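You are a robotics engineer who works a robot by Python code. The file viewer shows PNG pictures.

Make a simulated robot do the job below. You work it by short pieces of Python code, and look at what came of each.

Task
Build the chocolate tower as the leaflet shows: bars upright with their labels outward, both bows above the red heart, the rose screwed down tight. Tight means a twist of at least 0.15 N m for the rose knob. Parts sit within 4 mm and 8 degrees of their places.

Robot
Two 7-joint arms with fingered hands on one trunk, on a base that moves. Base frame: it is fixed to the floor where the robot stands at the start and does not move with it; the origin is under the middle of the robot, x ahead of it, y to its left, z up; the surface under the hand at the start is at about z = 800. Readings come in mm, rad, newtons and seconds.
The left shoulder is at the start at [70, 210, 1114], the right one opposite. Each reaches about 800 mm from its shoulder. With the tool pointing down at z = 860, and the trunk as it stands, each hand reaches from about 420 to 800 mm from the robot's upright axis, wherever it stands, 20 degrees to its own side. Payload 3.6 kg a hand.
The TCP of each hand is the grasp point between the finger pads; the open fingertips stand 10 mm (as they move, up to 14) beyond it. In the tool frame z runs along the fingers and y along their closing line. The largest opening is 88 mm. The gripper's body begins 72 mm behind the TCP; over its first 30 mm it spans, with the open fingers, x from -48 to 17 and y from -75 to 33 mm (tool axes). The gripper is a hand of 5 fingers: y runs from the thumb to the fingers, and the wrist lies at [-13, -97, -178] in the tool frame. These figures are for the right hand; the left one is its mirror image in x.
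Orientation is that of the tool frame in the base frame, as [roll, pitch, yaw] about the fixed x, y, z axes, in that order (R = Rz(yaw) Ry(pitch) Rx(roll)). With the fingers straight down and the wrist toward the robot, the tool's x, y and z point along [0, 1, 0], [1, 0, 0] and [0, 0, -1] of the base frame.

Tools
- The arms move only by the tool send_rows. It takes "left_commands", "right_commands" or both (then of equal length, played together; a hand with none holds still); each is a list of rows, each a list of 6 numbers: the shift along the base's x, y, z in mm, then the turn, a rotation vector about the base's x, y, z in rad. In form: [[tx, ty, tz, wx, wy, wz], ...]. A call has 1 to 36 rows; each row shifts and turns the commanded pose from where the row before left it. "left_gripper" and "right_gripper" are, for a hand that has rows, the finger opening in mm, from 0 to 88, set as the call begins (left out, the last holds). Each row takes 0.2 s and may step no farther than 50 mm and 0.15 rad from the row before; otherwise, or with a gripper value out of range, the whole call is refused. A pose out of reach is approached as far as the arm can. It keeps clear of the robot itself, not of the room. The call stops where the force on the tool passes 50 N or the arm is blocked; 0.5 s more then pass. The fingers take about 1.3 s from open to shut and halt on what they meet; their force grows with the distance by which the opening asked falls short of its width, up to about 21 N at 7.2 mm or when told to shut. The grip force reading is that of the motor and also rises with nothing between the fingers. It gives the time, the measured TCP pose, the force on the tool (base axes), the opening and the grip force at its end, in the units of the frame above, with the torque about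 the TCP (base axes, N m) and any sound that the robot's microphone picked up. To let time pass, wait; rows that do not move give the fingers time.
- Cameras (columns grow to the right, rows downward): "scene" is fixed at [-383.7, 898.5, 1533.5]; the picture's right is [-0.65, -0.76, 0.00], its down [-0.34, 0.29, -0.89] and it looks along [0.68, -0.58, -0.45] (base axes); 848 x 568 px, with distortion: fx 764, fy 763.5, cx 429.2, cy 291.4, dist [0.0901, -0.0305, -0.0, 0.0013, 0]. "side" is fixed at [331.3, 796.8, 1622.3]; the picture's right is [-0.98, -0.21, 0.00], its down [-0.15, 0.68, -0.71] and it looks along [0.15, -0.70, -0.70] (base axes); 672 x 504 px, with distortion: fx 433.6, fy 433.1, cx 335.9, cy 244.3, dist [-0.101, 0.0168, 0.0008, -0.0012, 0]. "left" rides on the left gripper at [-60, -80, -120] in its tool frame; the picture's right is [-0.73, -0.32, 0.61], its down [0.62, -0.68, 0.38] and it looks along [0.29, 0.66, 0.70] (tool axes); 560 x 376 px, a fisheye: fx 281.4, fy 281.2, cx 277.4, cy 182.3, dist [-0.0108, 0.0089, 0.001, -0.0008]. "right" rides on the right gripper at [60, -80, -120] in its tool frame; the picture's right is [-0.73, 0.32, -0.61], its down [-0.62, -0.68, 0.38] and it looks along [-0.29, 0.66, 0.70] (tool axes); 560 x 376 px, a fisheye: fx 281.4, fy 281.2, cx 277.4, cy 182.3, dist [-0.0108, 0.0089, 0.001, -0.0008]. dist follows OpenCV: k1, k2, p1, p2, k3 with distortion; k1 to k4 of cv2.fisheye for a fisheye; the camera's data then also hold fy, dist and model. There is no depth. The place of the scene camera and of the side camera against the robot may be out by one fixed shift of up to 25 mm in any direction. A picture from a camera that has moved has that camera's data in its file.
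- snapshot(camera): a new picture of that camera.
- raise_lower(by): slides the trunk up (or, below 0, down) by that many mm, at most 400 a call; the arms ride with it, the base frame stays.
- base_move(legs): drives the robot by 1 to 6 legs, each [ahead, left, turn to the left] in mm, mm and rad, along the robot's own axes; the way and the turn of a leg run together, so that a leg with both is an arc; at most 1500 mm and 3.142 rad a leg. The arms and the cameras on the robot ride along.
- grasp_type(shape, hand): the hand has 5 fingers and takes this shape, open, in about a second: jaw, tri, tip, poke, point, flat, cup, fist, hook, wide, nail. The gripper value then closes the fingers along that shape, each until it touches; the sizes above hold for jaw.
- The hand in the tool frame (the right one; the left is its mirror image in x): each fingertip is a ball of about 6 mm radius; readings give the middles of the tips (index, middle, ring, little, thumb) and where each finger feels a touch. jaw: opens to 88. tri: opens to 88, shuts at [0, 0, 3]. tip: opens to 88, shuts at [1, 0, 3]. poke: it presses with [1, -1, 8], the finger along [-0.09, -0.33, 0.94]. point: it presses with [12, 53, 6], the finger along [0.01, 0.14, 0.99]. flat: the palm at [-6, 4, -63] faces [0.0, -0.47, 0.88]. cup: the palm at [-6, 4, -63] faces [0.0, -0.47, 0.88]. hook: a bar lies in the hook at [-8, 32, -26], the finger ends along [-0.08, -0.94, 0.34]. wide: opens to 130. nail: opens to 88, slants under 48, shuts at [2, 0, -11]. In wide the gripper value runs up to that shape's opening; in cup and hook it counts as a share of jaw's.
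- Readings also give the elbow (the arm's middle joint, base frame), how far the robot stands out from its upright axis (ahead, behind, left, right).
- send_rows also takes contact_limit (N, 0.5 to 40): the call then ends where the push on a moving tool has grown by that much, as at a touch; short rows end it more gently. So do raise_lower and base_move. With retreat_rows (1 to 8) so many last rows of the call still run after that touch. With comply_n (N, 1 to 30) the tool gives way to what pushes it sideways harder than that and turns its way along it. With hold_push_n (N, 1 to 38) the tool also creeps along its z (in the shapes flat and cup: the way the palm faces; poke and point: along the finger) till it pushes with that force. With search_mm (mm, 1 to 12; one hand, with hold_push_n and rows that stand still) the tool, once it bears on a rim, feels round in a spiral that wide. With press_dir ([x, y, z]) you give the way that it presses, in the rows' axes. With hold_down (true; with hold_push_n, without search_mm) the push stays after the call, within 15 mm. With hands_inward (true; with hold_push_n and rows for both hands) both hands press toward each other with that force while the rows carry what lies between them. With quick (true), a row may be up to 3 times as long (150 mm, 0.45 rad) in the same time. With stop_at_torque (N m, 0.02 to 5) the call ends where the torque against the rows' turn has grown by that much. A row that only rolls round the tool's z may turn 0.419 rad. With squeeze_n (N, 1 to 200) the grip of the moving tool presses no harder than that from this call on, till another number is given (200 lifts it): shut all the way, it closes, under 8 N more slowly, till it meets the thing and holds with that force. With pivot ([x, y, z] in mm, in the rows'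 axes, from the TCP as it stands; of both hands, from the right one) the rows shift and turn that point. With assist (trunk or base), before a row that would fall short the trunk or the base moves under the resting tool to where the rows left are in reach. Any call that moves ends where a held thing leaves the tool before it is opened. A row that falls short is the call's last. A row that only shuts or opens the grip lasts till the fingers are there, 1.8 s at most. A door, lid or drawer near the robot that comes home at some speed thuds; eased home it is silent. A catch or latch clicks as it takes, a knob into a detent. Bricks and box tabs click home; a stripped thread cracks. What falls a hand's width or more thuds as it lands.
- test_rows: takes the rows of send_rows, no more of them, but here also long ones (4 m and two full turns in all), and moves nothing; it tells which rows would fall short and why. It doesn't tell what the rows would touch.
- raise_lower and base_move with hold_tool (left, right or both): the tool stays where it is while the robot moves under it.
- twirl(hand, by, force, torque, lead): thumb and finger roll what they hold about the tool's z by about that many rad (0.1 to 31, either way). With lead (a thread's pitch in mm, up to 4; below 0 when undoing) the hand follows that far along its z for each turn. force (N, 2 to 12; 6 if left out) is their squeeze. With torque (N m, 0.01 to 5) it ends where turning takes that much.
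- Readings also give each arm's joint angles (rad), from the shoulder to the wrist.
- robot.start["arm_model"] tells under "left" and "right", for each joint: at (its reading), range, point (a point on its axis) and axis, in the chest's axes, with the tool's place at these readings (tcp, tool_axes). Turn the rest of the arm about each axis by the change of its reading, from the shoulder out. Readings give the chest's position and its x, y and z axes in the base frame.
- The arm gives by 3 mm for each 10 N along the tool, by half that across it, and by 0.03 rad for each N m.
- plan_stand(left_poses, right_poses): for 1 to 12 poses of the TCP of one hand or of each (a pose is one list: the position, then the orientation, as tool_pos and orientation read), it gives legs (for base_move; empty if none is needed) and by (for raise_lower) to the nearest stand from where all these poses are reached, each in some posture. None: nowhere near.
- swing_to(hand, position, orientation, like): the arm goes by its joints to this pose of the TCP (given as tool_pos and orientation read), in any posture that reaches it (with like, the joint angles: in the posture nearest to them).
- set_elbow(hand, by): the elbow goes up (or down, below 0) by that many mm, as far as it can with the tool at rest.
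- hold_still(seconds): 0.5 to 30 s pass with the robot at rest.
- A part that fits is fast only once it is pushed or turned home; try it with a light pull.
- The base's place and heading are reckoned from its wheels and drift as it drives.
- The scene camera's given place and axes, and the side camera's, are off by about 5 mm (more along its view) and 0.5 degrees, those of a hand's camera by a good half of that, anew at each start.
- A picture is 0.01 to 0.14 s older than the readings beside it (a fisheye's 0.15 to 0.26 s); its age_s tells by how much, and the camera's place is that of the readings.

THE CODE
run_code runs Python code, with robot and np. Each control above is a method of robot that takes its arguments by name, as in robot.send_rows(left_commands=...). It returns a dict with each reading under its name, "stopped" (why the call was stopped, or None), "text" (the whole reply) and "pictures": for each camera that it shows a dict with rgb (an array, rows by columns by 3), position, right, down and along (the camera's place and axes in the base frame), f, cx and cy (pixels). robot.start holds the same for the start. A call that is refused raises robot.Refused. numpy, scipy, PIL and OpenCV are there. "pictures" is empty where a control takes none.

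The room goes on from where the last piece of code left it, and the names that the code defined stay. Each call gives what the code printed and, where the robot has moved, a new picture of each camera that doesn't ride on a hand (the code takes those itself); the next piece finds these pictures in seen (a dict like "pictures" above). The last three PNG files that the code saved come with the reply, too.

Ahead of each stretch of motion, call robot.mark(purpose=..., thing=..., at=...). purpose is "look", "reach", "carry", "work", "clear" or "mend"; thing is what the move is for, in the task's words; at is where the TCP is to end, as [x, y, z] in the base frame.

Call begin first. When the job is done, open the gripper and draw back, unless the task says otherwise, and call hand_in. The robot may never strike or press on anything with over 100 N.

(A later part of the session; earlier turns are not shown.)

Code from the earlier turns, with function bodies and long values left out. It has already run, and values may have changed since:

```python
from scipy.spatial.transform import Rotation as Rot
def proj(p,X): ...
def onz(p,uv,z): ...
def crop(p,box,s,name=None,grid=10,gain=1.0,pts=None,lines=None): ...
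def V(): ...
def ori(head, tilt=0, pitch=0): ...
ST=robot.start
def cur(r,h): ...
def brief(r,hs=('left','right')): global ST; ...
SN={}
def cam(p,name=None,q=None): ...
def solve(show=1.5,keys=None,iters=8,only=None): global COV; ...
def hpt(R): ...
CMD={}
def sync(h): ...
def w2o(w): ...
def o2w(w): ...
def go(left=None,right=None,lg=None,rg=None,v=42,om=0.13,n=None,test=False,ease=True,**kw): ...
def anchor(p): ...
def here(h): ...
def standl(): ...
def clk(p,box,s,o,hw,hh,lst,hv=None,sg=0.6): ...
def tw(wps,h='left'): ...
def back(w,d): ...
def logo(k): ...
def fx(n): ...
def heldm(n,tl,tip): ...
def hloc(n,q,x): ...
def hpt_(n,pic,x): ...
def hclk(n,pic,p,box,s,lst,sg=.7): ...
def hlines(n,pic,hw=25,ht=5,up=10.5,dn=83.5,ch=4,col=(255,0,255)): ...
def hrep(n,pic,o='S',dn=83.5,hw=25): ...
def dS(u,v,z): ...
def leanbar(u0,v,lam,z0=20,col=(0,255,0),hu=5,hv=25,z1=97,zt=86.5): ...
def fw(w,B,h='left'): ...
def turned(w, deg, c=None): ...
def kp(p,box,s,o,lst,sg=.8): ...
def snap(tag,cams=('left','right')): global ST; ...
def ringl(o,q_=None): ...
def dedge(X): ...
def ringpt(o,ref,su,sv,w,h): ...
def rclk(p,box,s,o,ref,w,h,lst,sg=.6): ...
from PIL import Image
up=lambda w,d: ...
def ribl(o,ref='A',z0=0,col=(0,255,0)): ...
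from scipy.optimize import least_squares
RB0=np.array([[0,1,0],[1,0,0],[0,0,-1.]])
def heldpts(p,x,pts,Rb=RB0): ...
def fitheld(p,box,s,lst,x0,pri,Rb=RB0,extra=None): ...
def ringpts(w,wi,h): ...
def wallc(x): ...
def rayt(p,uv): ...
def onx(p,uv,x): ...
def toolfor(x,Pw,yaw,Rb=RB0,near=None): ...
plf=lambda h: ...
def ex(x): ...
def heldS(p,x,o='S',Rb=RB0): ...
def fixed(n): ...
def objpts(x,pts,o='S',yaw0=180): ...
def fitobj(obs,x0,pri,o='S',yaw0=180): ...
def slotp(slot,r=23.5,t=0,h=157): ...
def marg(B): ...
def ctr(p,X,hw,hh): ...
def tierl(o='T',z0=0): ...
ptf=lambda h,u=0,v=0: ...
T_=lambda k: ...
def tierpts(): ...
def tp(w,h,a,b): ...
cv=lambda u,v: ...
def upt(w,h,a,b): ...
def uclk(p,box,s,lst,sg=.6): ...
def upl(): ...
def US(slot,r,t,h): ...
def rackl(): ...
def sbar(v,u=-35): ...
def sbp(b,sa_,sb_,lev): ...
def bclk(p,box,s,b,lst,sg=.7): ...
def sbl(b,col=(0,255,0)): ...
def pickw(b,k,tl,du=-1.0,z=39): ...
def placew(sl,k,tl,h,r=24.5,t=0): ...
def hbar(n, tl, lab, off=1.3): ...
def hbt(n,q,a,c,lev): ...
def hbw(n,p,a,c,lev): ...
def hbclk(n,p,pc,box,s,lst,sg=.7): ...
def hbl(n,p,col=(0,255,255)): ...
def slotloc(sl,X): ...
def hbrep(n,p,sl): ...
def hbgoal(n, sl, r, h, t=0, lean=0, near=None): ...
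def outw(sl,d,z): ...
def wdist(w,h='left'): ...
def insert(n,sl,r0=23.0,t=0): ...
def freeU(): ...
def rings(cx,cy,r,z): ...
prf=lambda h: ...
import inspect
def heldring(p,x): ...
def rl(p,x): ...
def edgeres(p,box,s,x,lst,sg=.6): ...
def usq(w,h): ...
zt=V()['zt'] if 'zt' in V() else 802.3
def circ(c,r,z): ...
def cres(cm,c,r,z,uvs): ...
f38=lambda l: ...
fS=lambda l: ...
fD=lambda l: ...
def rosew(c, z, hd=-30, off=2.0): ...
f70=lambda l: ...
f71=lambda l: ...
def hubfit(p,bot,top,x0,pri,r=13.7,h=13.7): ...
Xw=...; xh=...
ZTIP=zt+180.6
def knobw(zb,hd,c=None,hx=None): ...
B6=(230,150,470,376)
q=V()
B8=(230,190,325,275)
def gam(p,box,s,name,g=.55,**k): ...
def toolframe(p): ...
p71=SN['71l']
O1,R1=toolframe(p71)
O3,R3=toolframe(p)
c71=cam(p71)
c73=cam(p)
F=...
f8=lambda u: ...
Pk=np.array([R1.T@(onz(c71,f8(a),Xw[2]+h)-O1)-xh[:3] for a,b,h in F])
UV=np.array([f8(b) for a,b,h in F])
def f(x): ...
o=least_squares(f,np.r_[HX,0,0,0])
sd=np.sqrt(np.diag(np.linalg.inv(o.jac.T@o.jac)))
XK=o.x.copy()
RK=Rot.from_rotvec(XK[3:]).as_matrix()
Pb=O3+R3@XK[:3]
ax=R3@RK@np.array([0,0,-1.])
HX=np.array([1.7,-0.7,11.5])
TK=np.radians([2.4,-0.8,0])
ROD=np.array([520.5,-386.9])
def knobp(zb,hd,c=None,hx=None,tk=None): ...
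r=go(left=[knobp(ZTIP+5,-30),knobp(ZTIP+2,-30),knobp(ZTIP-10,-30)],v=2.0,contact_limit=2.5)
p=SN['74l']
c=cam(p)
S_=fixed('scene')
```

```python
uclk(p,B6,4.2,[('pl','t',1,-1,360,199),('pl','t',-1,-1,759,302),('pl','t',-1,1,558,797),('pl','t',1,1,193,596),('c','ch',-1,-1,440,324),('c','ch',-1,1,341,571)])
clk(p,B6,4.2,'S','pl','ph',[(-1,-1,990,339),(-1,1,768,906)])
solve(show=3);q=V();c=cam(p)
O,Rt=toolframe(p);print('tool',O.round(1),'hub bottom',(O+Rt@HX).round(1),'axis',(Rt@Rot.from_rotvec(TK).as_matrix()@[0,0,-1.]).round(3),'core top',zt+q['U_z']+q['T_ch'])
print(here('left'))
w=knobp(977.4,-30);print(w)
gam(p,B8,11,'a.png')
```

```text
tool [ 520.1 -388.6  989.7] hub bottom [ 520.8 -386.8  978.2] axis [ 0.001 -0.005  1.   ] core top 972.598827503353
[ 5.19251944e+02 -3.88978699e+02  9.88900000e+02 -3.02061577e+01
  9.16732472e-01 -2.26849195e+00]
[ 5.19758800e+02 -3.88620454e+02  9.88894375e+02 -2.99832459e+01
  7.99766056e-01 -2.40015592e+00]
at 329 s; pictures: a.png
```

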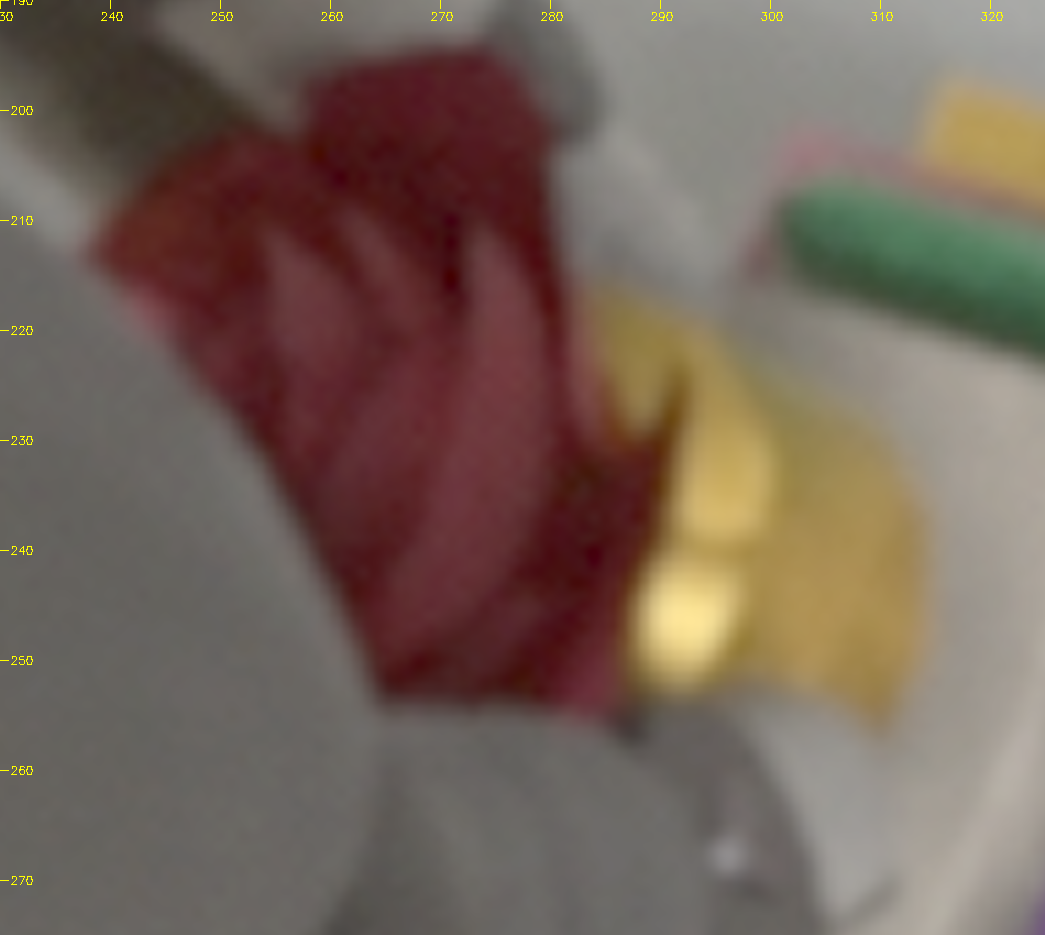

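```python
def piv(hx):
    P_,R=cur(ST,'left');return [float(x) for x in R@hx]
def turn(deg,step=0.15,hx=None,**kw):
    n=int(np.ceil(abs(np.radians(deg))/step));d=np.radians(deg)/n
    r=robot.send_rows(left_commands=[[0,0,0,0,0,float(d)]]*n,pivot=piv(HX if hx is None else hx),**kw);brief(r,('left',))
    CMD['left'][3]+=deg;sync('left');print('  now',here('left').round(1),np.array(r['left_fingertips'])[[0,1,4]].tolist());return r
robot.mark(purpose='work',thing='rose knob',at=[float(x) for x in CMD['left'][:3]])
r=turn(-60,step=.135,hold_push_n=4,stop_at_torque=0.12)
print(r['text'][-900:])
snap('75',('left',))
p=SN['75l'];c=cam(p)
crop(c,(230,150,470,376),4.2,'a.png',gain=1.3,grid=20)
S_=fixed('scene');crop(cam(S_),(570,165,640,235),13,'b.png',gain=1.3,grid=10)
```

```text
stopped: None | t 331.4 base [136.3, -198.3, -0.376] chest [139.4, -201.5, 1350.3]
  left [521.5, -380.7, 987.7] [3.1, -0.015, 0.013] F [-0.3, -1.1, 1.5] M [0.0, -0.05, 0.0] w 19.0 gf 11.2 q [1.679, 0.312, -2.347, 1.895, 0.452, -0.333, 1.251]
   > left_touch: [[-2.6, 12.7, 2.7], [9.0, 12.6, 2.9], -, -, [-0.5, -12.3, 2.2]]
   > left joints allow a turn about the tool's z of: [3.84, -2.618]
  now [ 5.190e+02 -3.863e+02  9.877e+02 -9.000e+01  9.000e-01 -2.400e+00] [[-3.4, 12.7, 3.2], [10.1, 14.9, 3.2], [-1.3, -15.8, 2.0]]
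, [-0.5, -12.3, 2.2]]
left_joint angles: [1.679, 0.312, -2.347, 1.895, 0.452, -0.333, 1.251]
left_elbow: [584.2, -66.2, 1364.1]
right_tool_pos: [326.4, -690.7, 1084.1]
right_orientation: [-3.141, 0.003, 1.718]
right_wrist_force: [0.5, 0.5, 0.4]
right_moment: [0.05, -0.01, -0.02]
right_gripper_width: 87.9
right_gripper_force: 0.0
right_shape: jaw
right_fingertips: [[4.8, 49.4, 1.6], [-9.2, 50.2, 3.5], [-22.8, 49.5, -0.8], [-35.9, 48.5, -16.2], [-0.6, -50.3, 1.5]]
right_joint angles: [-0.279, 2.295, -0.679, 2.201, -1.885, -0.26, -2.747]
right_elbow: [110.0, -675.0, 1523.7]
left joints allow a turn about the tool's z of: [3.84, -2.618]
trunk travel left (down, up): [-886.0, 54.0]
robot x, y, heading: [136.3, -198.3, -0.376]
stands out: [478.0, 267.0, 353.0, 528.0]
chest position: [139.4, -201.5, 1350.3]
chest axes: [[0.932, -0.3624, -0.0022], [0.3624, 0.932, 0.0014], [0.0015, -0.0021, 1.0]]
  pic 75l vs last reading [-0.2 -1.1  1.3]
at 331 s; pictures: scene, side, a.png, b.png
```

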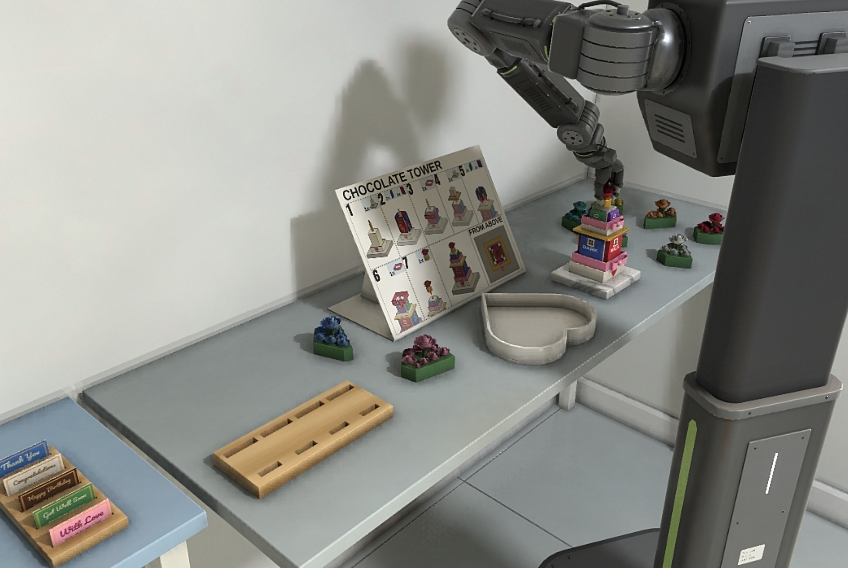

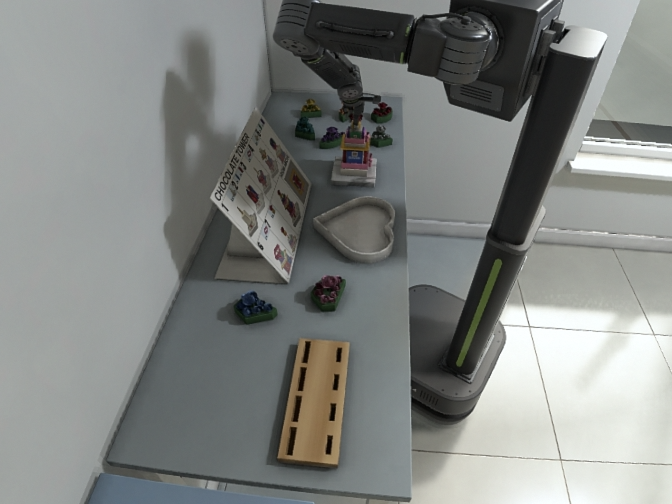

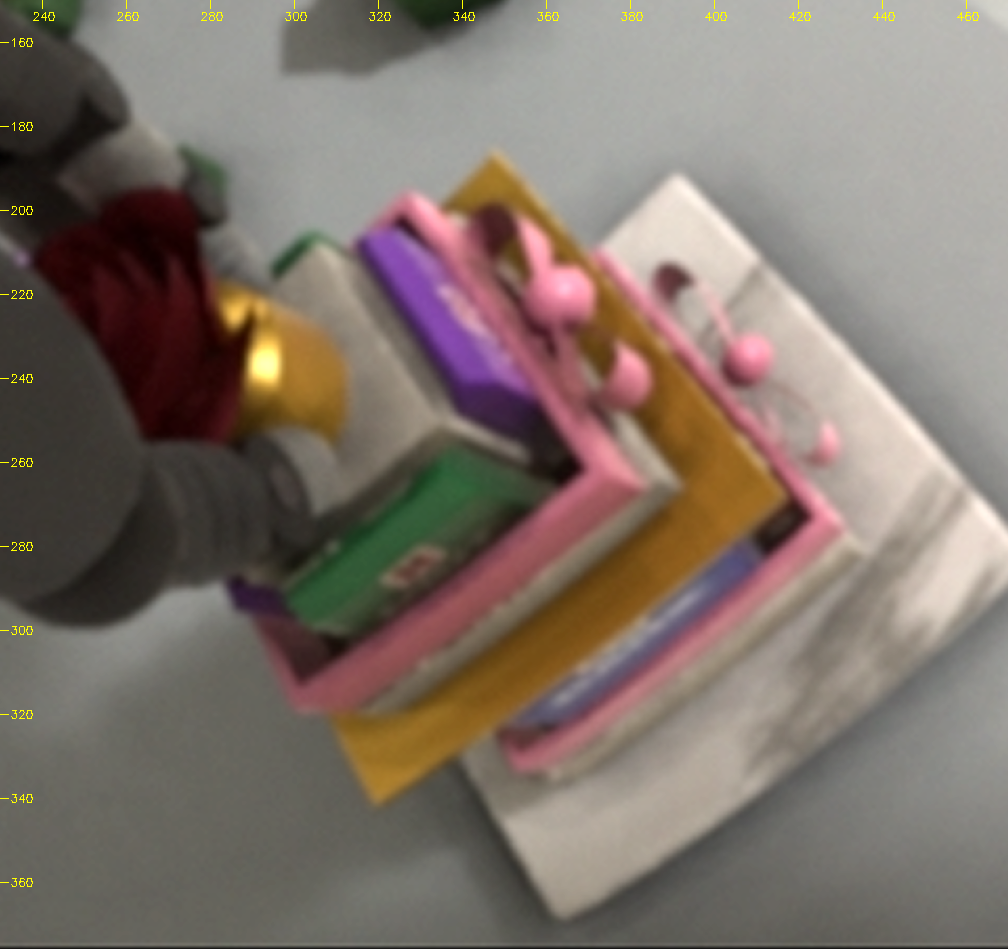

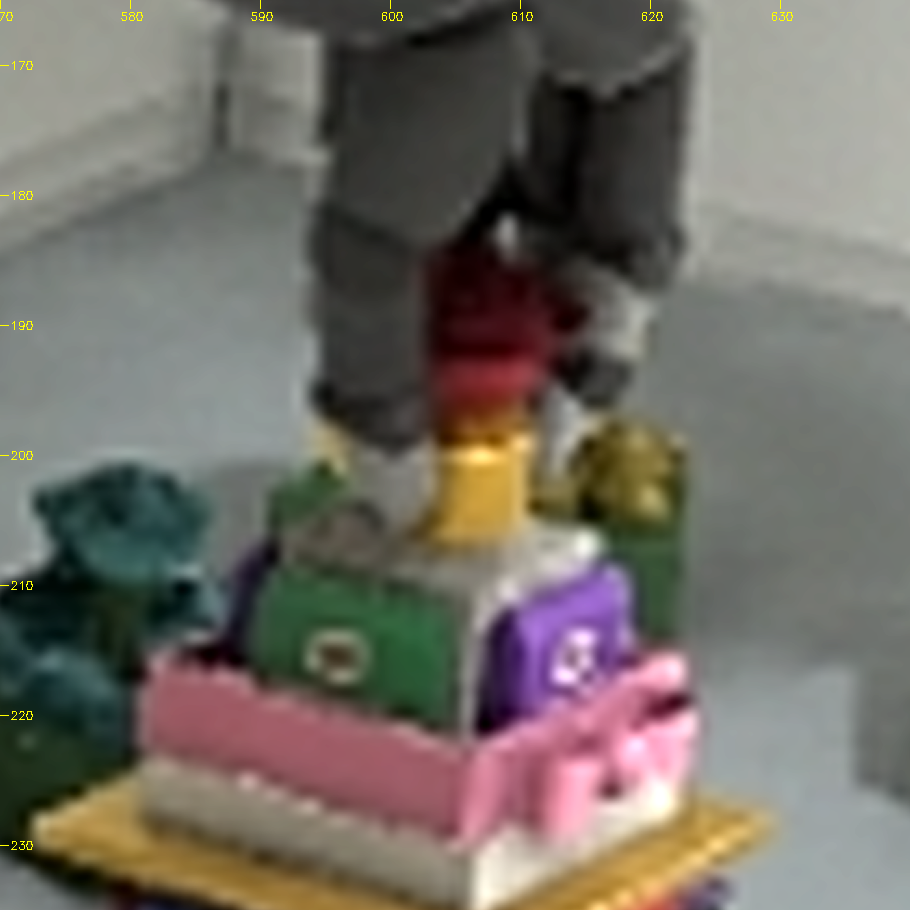

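```python
r=turn(-115,step=.16,hold_push_n=3.5,stop_at_torque=0.12)
print([l for l in r['text'].split('\n') if not l.startswith(('left_','right_','chest','stands','trunk','robot x'))])
snap('76',('left',))
p=SN['76l'];c=cam(p)
crop(c,(230,150,470,376),4.2,'a.png',gain=1.3,grid=20)
S_=fixed('scene');crop(cam(S_),(570,165,640,235),13,'b.png',gain=1.3,grid=10)
```

```text
stopped: None | t 334.6 base [136.3, -198.2, -0.374] chest [139.6, -201.3, 1350.4]
  left [525.9, -377.7, 987.9] [3.102, -0.016, -1.989] F [1.7, 2.4, 4.2] M [0.01, -0.05, 0.05] w 19.4 gf 11.1 q [1.639, -0.239, -2.574, 0.997, -0.281, 1.349, 0.576]
   > left_touch: [[-2.6, 10.8, 2.8], [9.4, 11.0, 3.3], -, -, [0.6, -13.1, 1.9]]
   > left joints allow a turn about the tool's z of: [0.175, -4.887]
  now [ 5.234e+02 -3.833e+02  9.879e+02 -2.047e+02  9.000e-01 -2.300e+00] [[-4.1, 12.7, 3.1], [10.1, 14.9, 3.2], [0.4, -17.0, 2.3]]
['clock: 334.6', "left joints allow a turn about the tool's z of: [0.175, -4.887]"]
  pic 76l vs last reading [-1.3 -0.3  0.7]
at 335 s; pictures: scene, side, a.png, b.png
```

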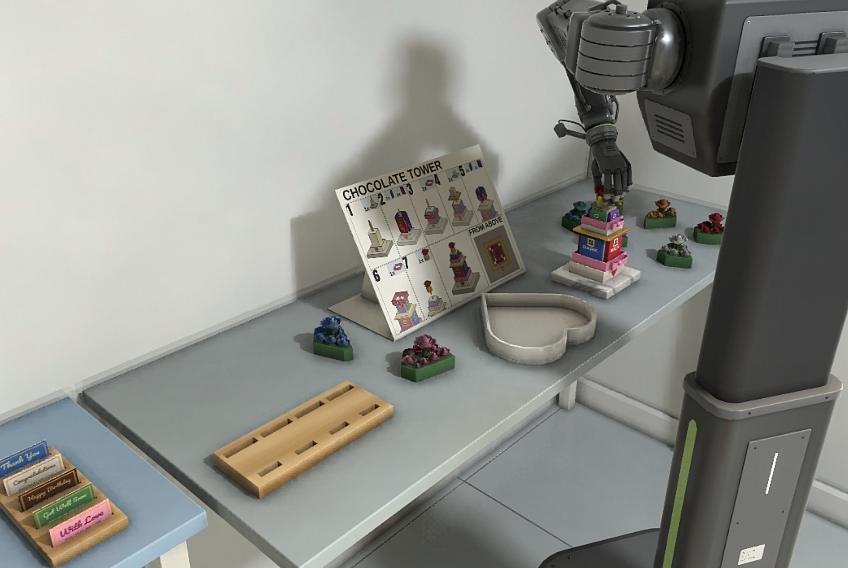

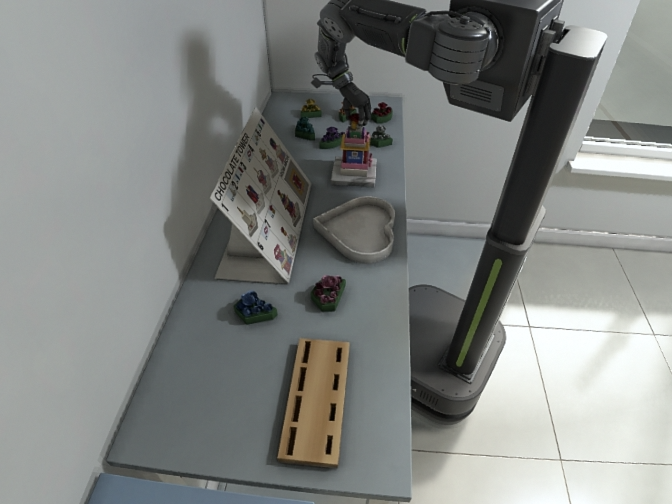

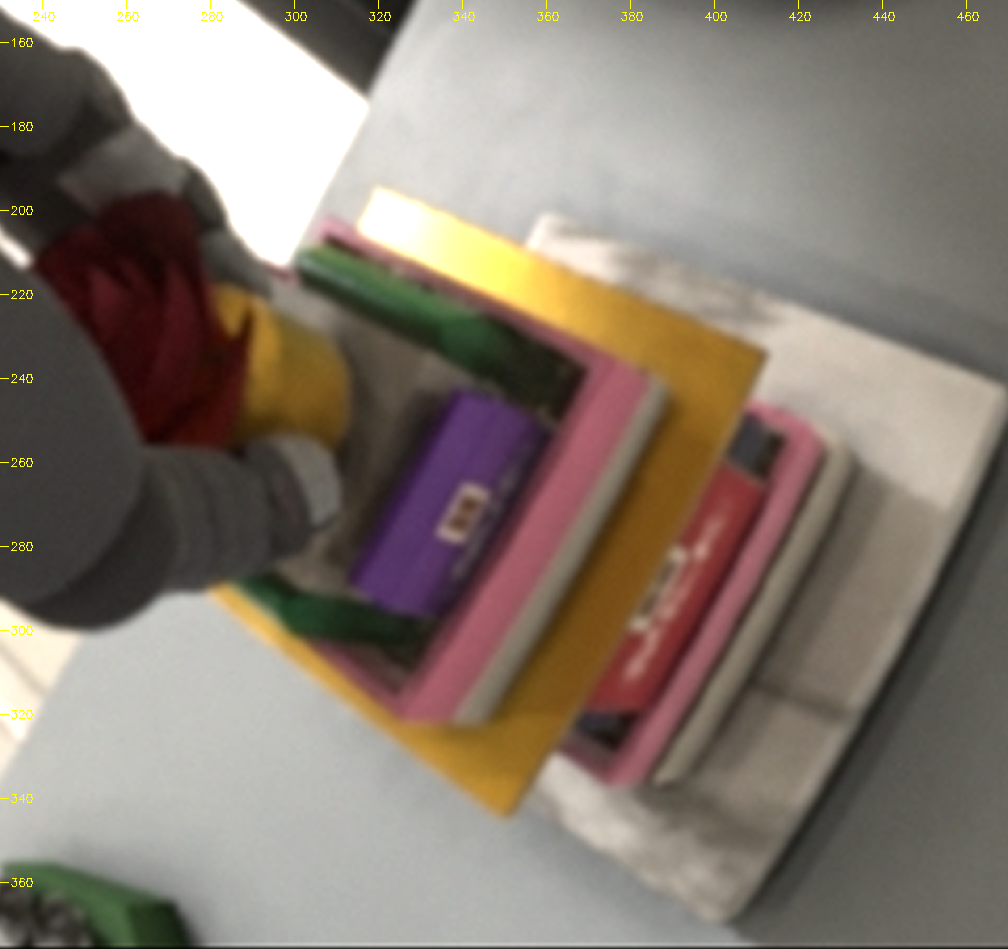

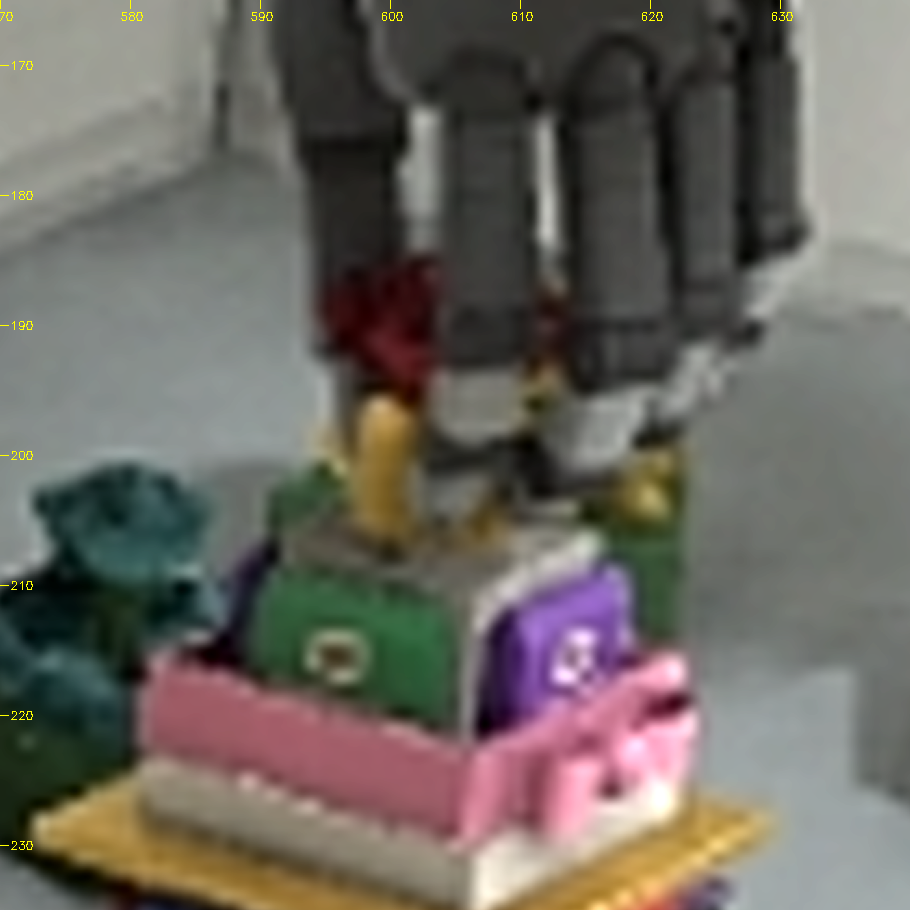

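```python
p75=SN['75l'];p76=SN['76l'];p74=SN['74l']
uclk(p75,B6,4.2,[('pl','t',-1,-1,494,149),('pl','t',-1,1,786,493),('pl','t',1,1,375,806),('c','ch',-1,-1,322,246),('c','ch',-1,1,444,421)])
clk(p75,B6,4.2,'S','pl','ph',[(-1,-1,678,171),(1,1,562,921)])
uclk(p76,B6,4.2,[('pl','t',-1,1,375,185),('pl','t',1,1,767,354),('pl','t',1,-1,505,818)])
clk(p76,B6,4.2,'S','pl','ph',[(-1,1,541,211),(1,1,1008,385),(1,-1,722,922)])
solve(show=2.5);q=V()
for k in('74l','75l','76l'):
    O,Rt=toolframe(SN[k]);print(k,'tool',O.round(1),'rod in tool at z=977',(Rt.T@(np.r_[ROD,977]-O)).round(1))
ims=[crop(cam(SN[k]),(270,205,330,270),8,None,gain=1.4,grid=10,lines=[(circ(ROD,13.7,978),(0,255,0)),(circ(ROD,13.7,972.6),(0,255,255)),(circ(ROD,13.7,978+13.7),(0,255,0))]) for k in('74l','75l','76l')]
ims2=[crop(cam(SN[k]),(270,205,330,270),8,None,gain=1.4,grid=10) for k in('74l','75l','76l')]
Image.fromarray(np.vstack([np.hstack(ims),np.hstack(ims2)])).save('a.png')
```

```text
resid 0r right S pl ph -1 1 [2.7 0.9]
  resid 28l left S w ph 1 1 [ 0.5 -2.9]
  resid 76l U pl t 1 1 [-0.5 -2.9]
74l tool [ 520.  -388.7  989.9] rod in tool at z=977 [ 1.6 -1.  12.9]
75l tool [ 518.4 -387.5  989.2] rod in tool at z=977 [ 1.8 -1.1 12.2]
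76l tool [ 521.1 -384.1  988.2] rod in tool at z=977 [ 2.7 -1.  11.2]
at 335 s; pictures: a.png
```

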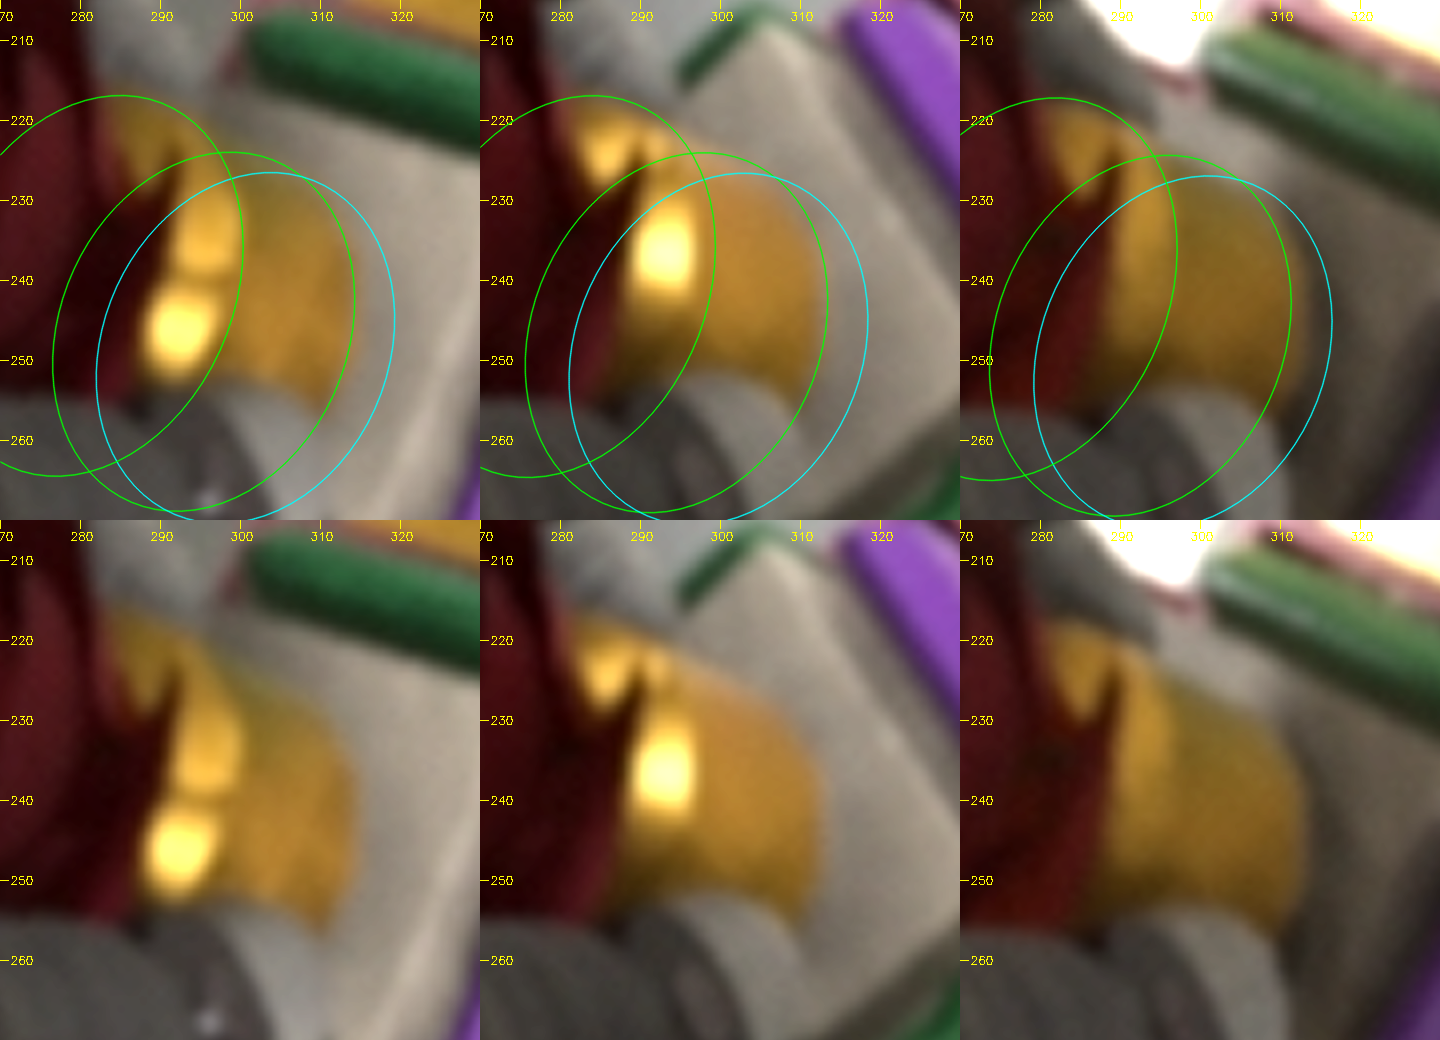

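```python
HX2=np.array([2.4,-0.9,12.0])
def rolls(deg,step):
    n=int(np.ceil(abs(np.radians(deg))/step))+2;sp=np.ones(n);sp[[0,-1]]=.35;sp[[1,-2]]=.7
    return [[0,0,0,0,0,float(x)] for x in sp/sp.sum()*np.radians(deg)]
C0=w2o(knobp(975.5,-205));R0=ori(*C0[3:])
C1=w2o(knobw(976.4,-205,hx=HX2));R1_=ori(*C1[3:])
row1=[float(x) for x in(*((C1[:3]+R1_@HX2)-(C0[:3]+R0@HX2)),*Rot.from_matrix(R1_@R0.T).as_rotvec())];print(np.round(row1,3))
rows=[[0]*6,row1]+rolls(175,.25);pv=[float(x) for x in R0@HX2]
t=robot.test_rows(left_commands=rows+rolls(-175,.25));print(t['text'][:300])
assert 'fall short' not in t['text']
r=robot.send_rows(left_commands=rows,left_gripper=52,pivot=pv);brief(r,('left',))
CMD['left']=w2o(knobw(976.4,-30,hx=HX2));print(here('left').round(1),o2w(np.r_[r['left_tool_pos'],0,0,0])[:3].round(1))
snap('77',('left',))
p=SN['77l'];c=cam(p)
crop(c,(230,150,470,376),4.2,'a.png',gain=1.3,grid=20,lines=[(circ(ROD,13.7,976.4),(0,255,0))]+upl())
crop(c,(230,150,470,376),4.2,'b.png',gain=1.3,grid=20)
S_=fixed('scene');crop(cam(S_),(570,165,640,235),13,'c.png',gain=1.3,grid=10)
```

```text
[0.129 0.718 1.398 0.    0.    2.715]
left hand would fall short: row 12, 13, 14, 15, 16, 17, 18, 19, 20, 21, 22 (row 12: joint 2, 6, 7 at its end (1 is at the shoulder); short by 2.0 mm and 0.052 rad; another posture of the arm reaches the last pose; with assist the robot looks for a place from which the rows are in reach)
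left fingert
Traceback (most recent call last):
  File "code190", line 10, in <module>
    assert 'fall short' not in t['text']
           ^^^^^^^^^^^^^^^^^^^^^^^^^^^^^
AssertionError
at 335 s; pictures: scene, side
```

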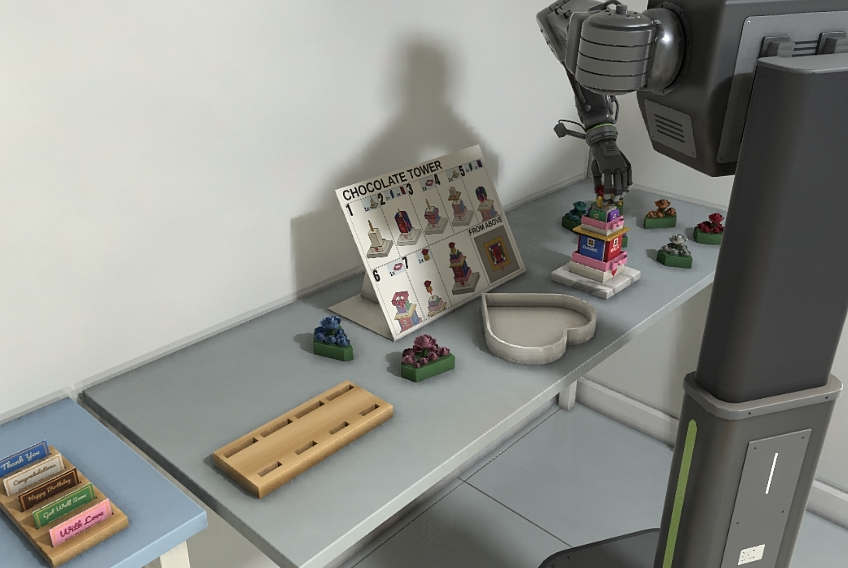

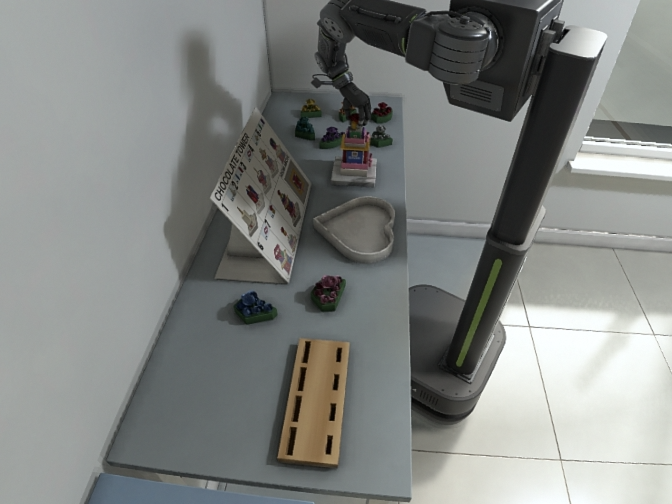

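```python
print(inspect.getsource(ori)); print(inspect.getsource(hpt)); print(RB0, R0)
import types
mine={'R0','R1','R3','R1_','C0','C1','F','E','L','T','g','f','o','X','w','t','c','O','O1','O3','Rt','RK','XK','TK','HX','TT','RC','Rh','Rr_','UV','Pk','Pb','ax','sd','rows','more','hs','B','B1','B2','B3','B4','B5','B6','B7','B8','uv','k','nm','a','b','h','z','th','dz','x0','tg','pv','sc','sd_','S_','D_','cS','cD','ext','rl','circ','gam','turn','piv','rolls','usq','path','w0','tgt','n'}
for nm_,fn in list(globals().items()):
    if isinstance(fn,types.FunctionType):
        import dis
        def gl(co):
            s={i.argval for i in dis.get_instructions(co) if i.opname=='LOAD_GLOBAL'}
            for c_ in co.co_consts:
                if isinstance(c_,types.CodeType): s|=gl(c_)
            return s
        u=gl(fn.__code__)&mine
        if u and fn.__globals__ is globals(): print(nm_,u)
```

```text
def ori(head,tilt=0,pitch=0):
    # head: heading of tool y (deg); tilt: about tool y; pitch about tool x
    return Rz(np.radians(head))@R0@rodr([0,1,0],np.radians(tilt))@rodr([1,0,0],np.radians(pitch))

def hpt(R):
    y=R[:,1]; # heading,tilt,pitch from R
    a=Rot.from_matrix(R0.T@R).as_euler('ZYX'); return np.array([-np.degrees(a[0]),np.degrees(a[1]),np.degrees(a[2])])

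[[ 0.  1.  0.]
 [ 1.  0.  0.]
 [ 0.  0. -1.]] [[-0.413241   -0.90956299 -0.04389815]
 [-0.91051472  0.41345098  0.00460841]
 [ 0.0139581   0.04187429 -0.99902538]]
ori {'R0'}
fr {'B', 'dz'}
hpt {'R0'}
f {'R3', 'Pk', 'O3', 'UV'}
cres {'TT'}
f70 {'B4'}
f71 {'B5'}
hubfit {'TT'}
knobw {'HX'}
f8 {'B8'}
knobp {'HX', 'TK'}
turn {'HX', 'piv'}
at 335 s; pictures: none, as the robot has not moved
```

```python
R0=RB0.copy()
print(np.round(ori(*knobp(975.5,-205)[3:])-cur(ST,'left')[1],3), knobp(975.5,-205).round(1))
Ca=w2o(knobp(975.5,-205));Ra_=ori(*Ca[3:])
Cb=w2o(knobw(976.4,-205,hx=HX2));Rb_=ori(*Cb[3:])
row1=[float(x) for x in(*((Cb[:3]+Rb_@HX2)-(Ca[:3]+Ra_@HX2)),*Rot.from_matrix(Rb_@Ra_.T).as_rotvec())];print(np.round(row1,3))
assert np.linalg.norm(row1[3:])<.06 and np.linalg.norm(row1[:3])<3
rows=[[0]*6,row1]+rolls(175,.25);pv=[float(x) for x in Ra_@HX2]
t=robot.test_rows(left_commands=rows+rolls(-175,.25));print(t['text'][:300])
assert 'fall short' not in t['text']
r=robot.send_rows(left_commands=rows,left_gripper=52,pivot=pv);brief(r,('left',))
CMD['left']=w2o(knobw(976.4,-30,hx=HX2));print(here('left').round(1),o2w(np.r_[r['left_tool_pos'],0,0,0])[:3].round(1))
snap('77',('left',))
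p=SN['77l'];c=cam(p)
crop(c,(230,150,470,376),4.2,'a.png',gain=1.3,grid=20,lines=[(circ(ROD,13.7,976.4),(0,255,0))]+upl())
crop(c,(230,150,470,376),4.2,'b.png',gain=1.3,grid=20)
S_=fixed('scene');crop(cam(S_),(570,165,640,235),13,'c.png',gain=1.3,grid=10)
```

```text
[[-0.016  0.007 -0.001]
 [ 0.007  0.016  0.004]
 [-0.002  0.002  0.   ]] [ 5.211e+02 -3.851e+02  9.870e+02 -2.050e+02  8.000e-01 -2.400e+00]
[ 0.129  0.718  1.398 -0.005 -0.044  0.   ]
every row is in reach
left fingertips at the last pose, as now bent (base frame): [[514.0, -370.0, 984.0], [505.0, -381.0, 985.0], [505.0, -395.0, 988.0], [498.0, -406.0, 998.0], [539.0, -385.0, 986.0]]
stopped: None | t 340.0 base [136.3, -198.3, -0.374] chest [139.5, -202.0, 1351.3]
  left [523.0, -383.2, 987.0] [-3.14, 0.0, 1.062] F [0.0, 0.2, -0.7] M [-0.01, 0.01, 0.01] w 51.0 gf 0.0 q [1.513, 0.18, -2.15, 1.95, 0.592, -1.253, 2.016]
   > left joints allow a turn about the tool's z of: [1.396, -1.745]
[ 520.1 -389.4  988.4  -30.     0.     0. ] [ 520.1 -388.9  987. ]
  pic 77l vs last reading [-0.1 -0.   1.4]
at 340 s; pictures: scene, side, a.png, b.png, c.png
```

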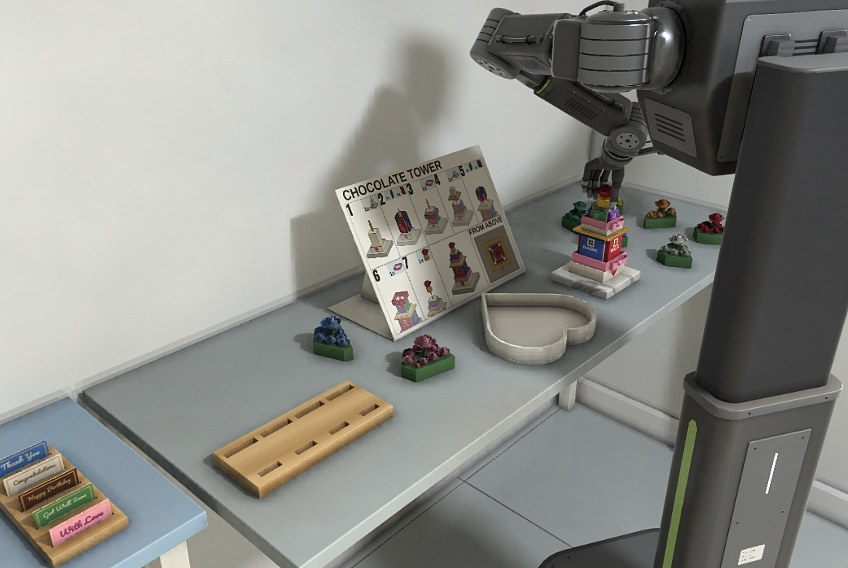

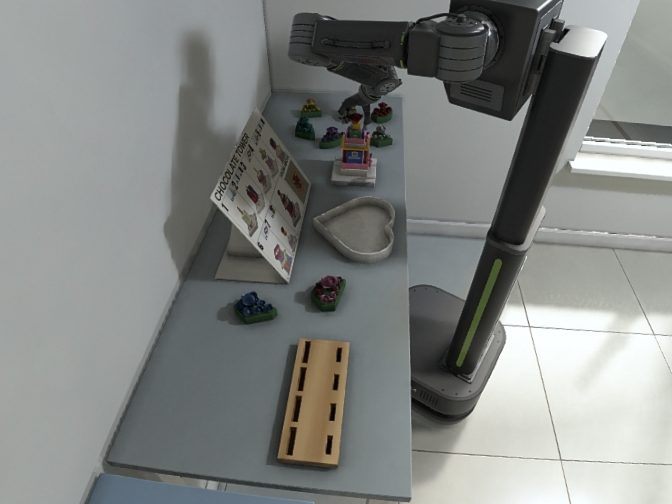

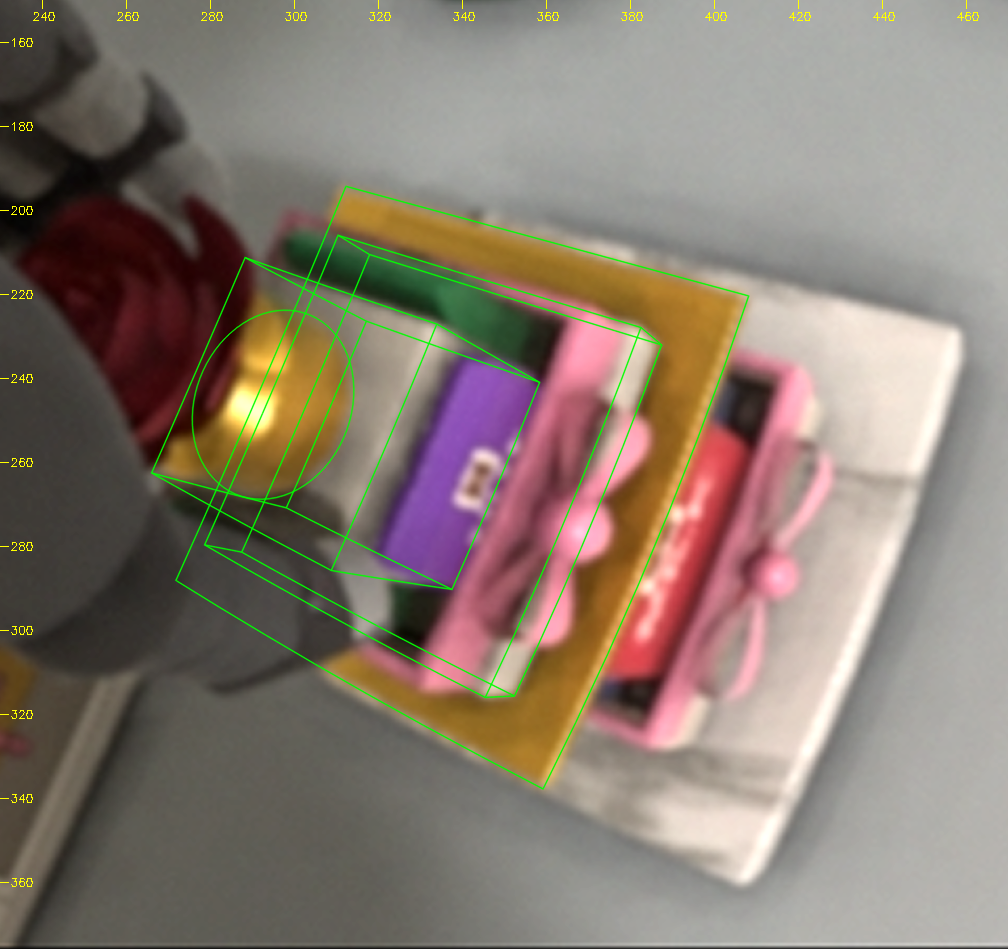

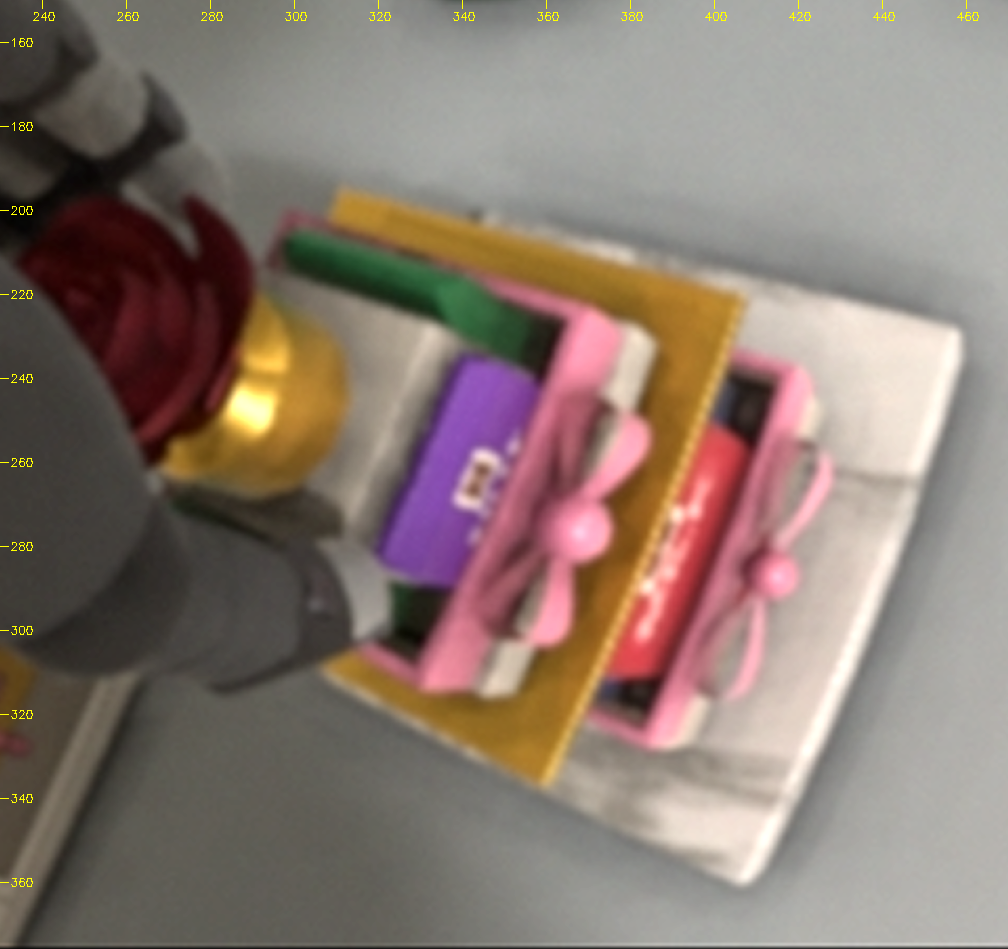

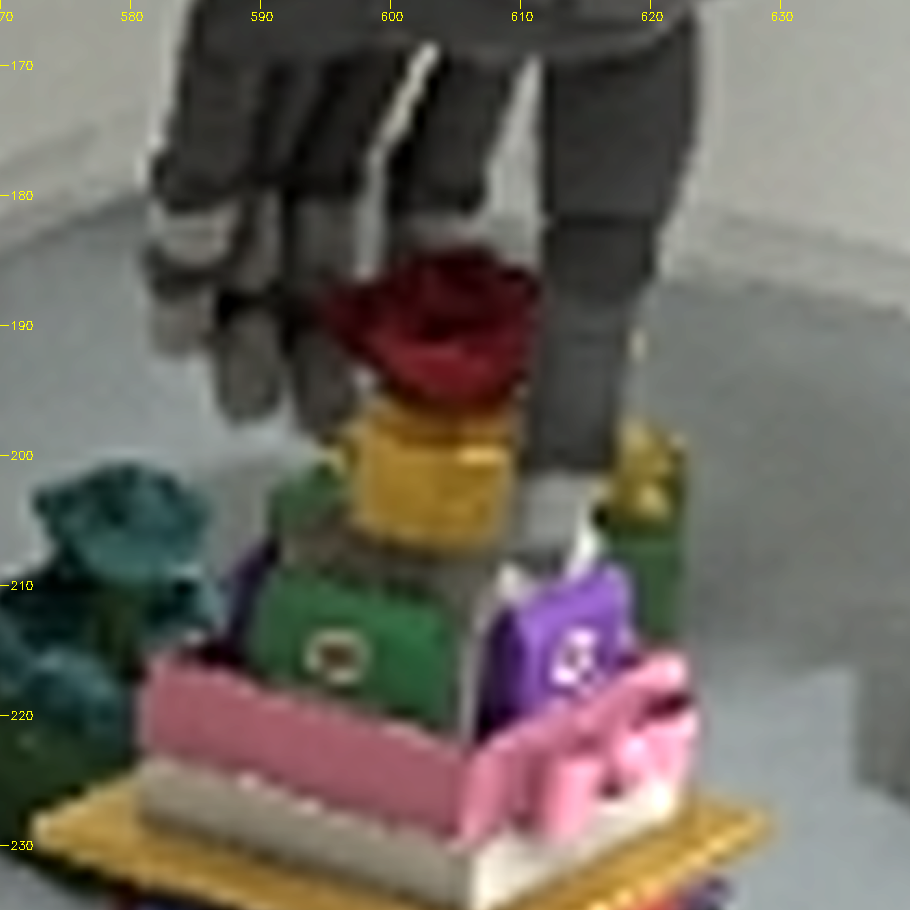

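```python
uclk(p,B6,4.2,[('pl','t',1,-1,341,187),('pl','t',-1,-1,742,298),('pl','t',-1,1,543,788),('c','ch',-1,-1,431,324)])
clk(p,B6,4.2,'S','pl','ph',[(-1,-1,962,327),(-1,1,745,887)])
solve(show=2.8);q=V();c=cam(p)
O,Rt=toolframe(p);print('tool',O.round(1),'rod in tool at z=977',(Rt.T@(np.r_[ROD,977]-O)).round(1))
ims=[crop(cam(SN[k]),(265,205,330,275),10,None,gain=1.4,grid=10,lines=[(circ(ROD,13.7,978),(0,255,0)),(circ(ROD,13.7,972.6),(0,255,255))]) for k in('74l','77l')]
Image.fromarray(np.hstack(ims)).save('a.png')
crop(c,(265,205,330,275),12,'b.png',gain=1.4,grid=10)
```

```text
resid 28l left S w ph 1 1 [ 0.5 -2.9]
  resid 76l U pl t 1 1 [-0.5 -3. ]
tool [ 519.5 -389.2  988.4] rod in tool at z=977 [ 2.5 -0.3 11.4]
at 340 s; pictures: a.png, b.png
```

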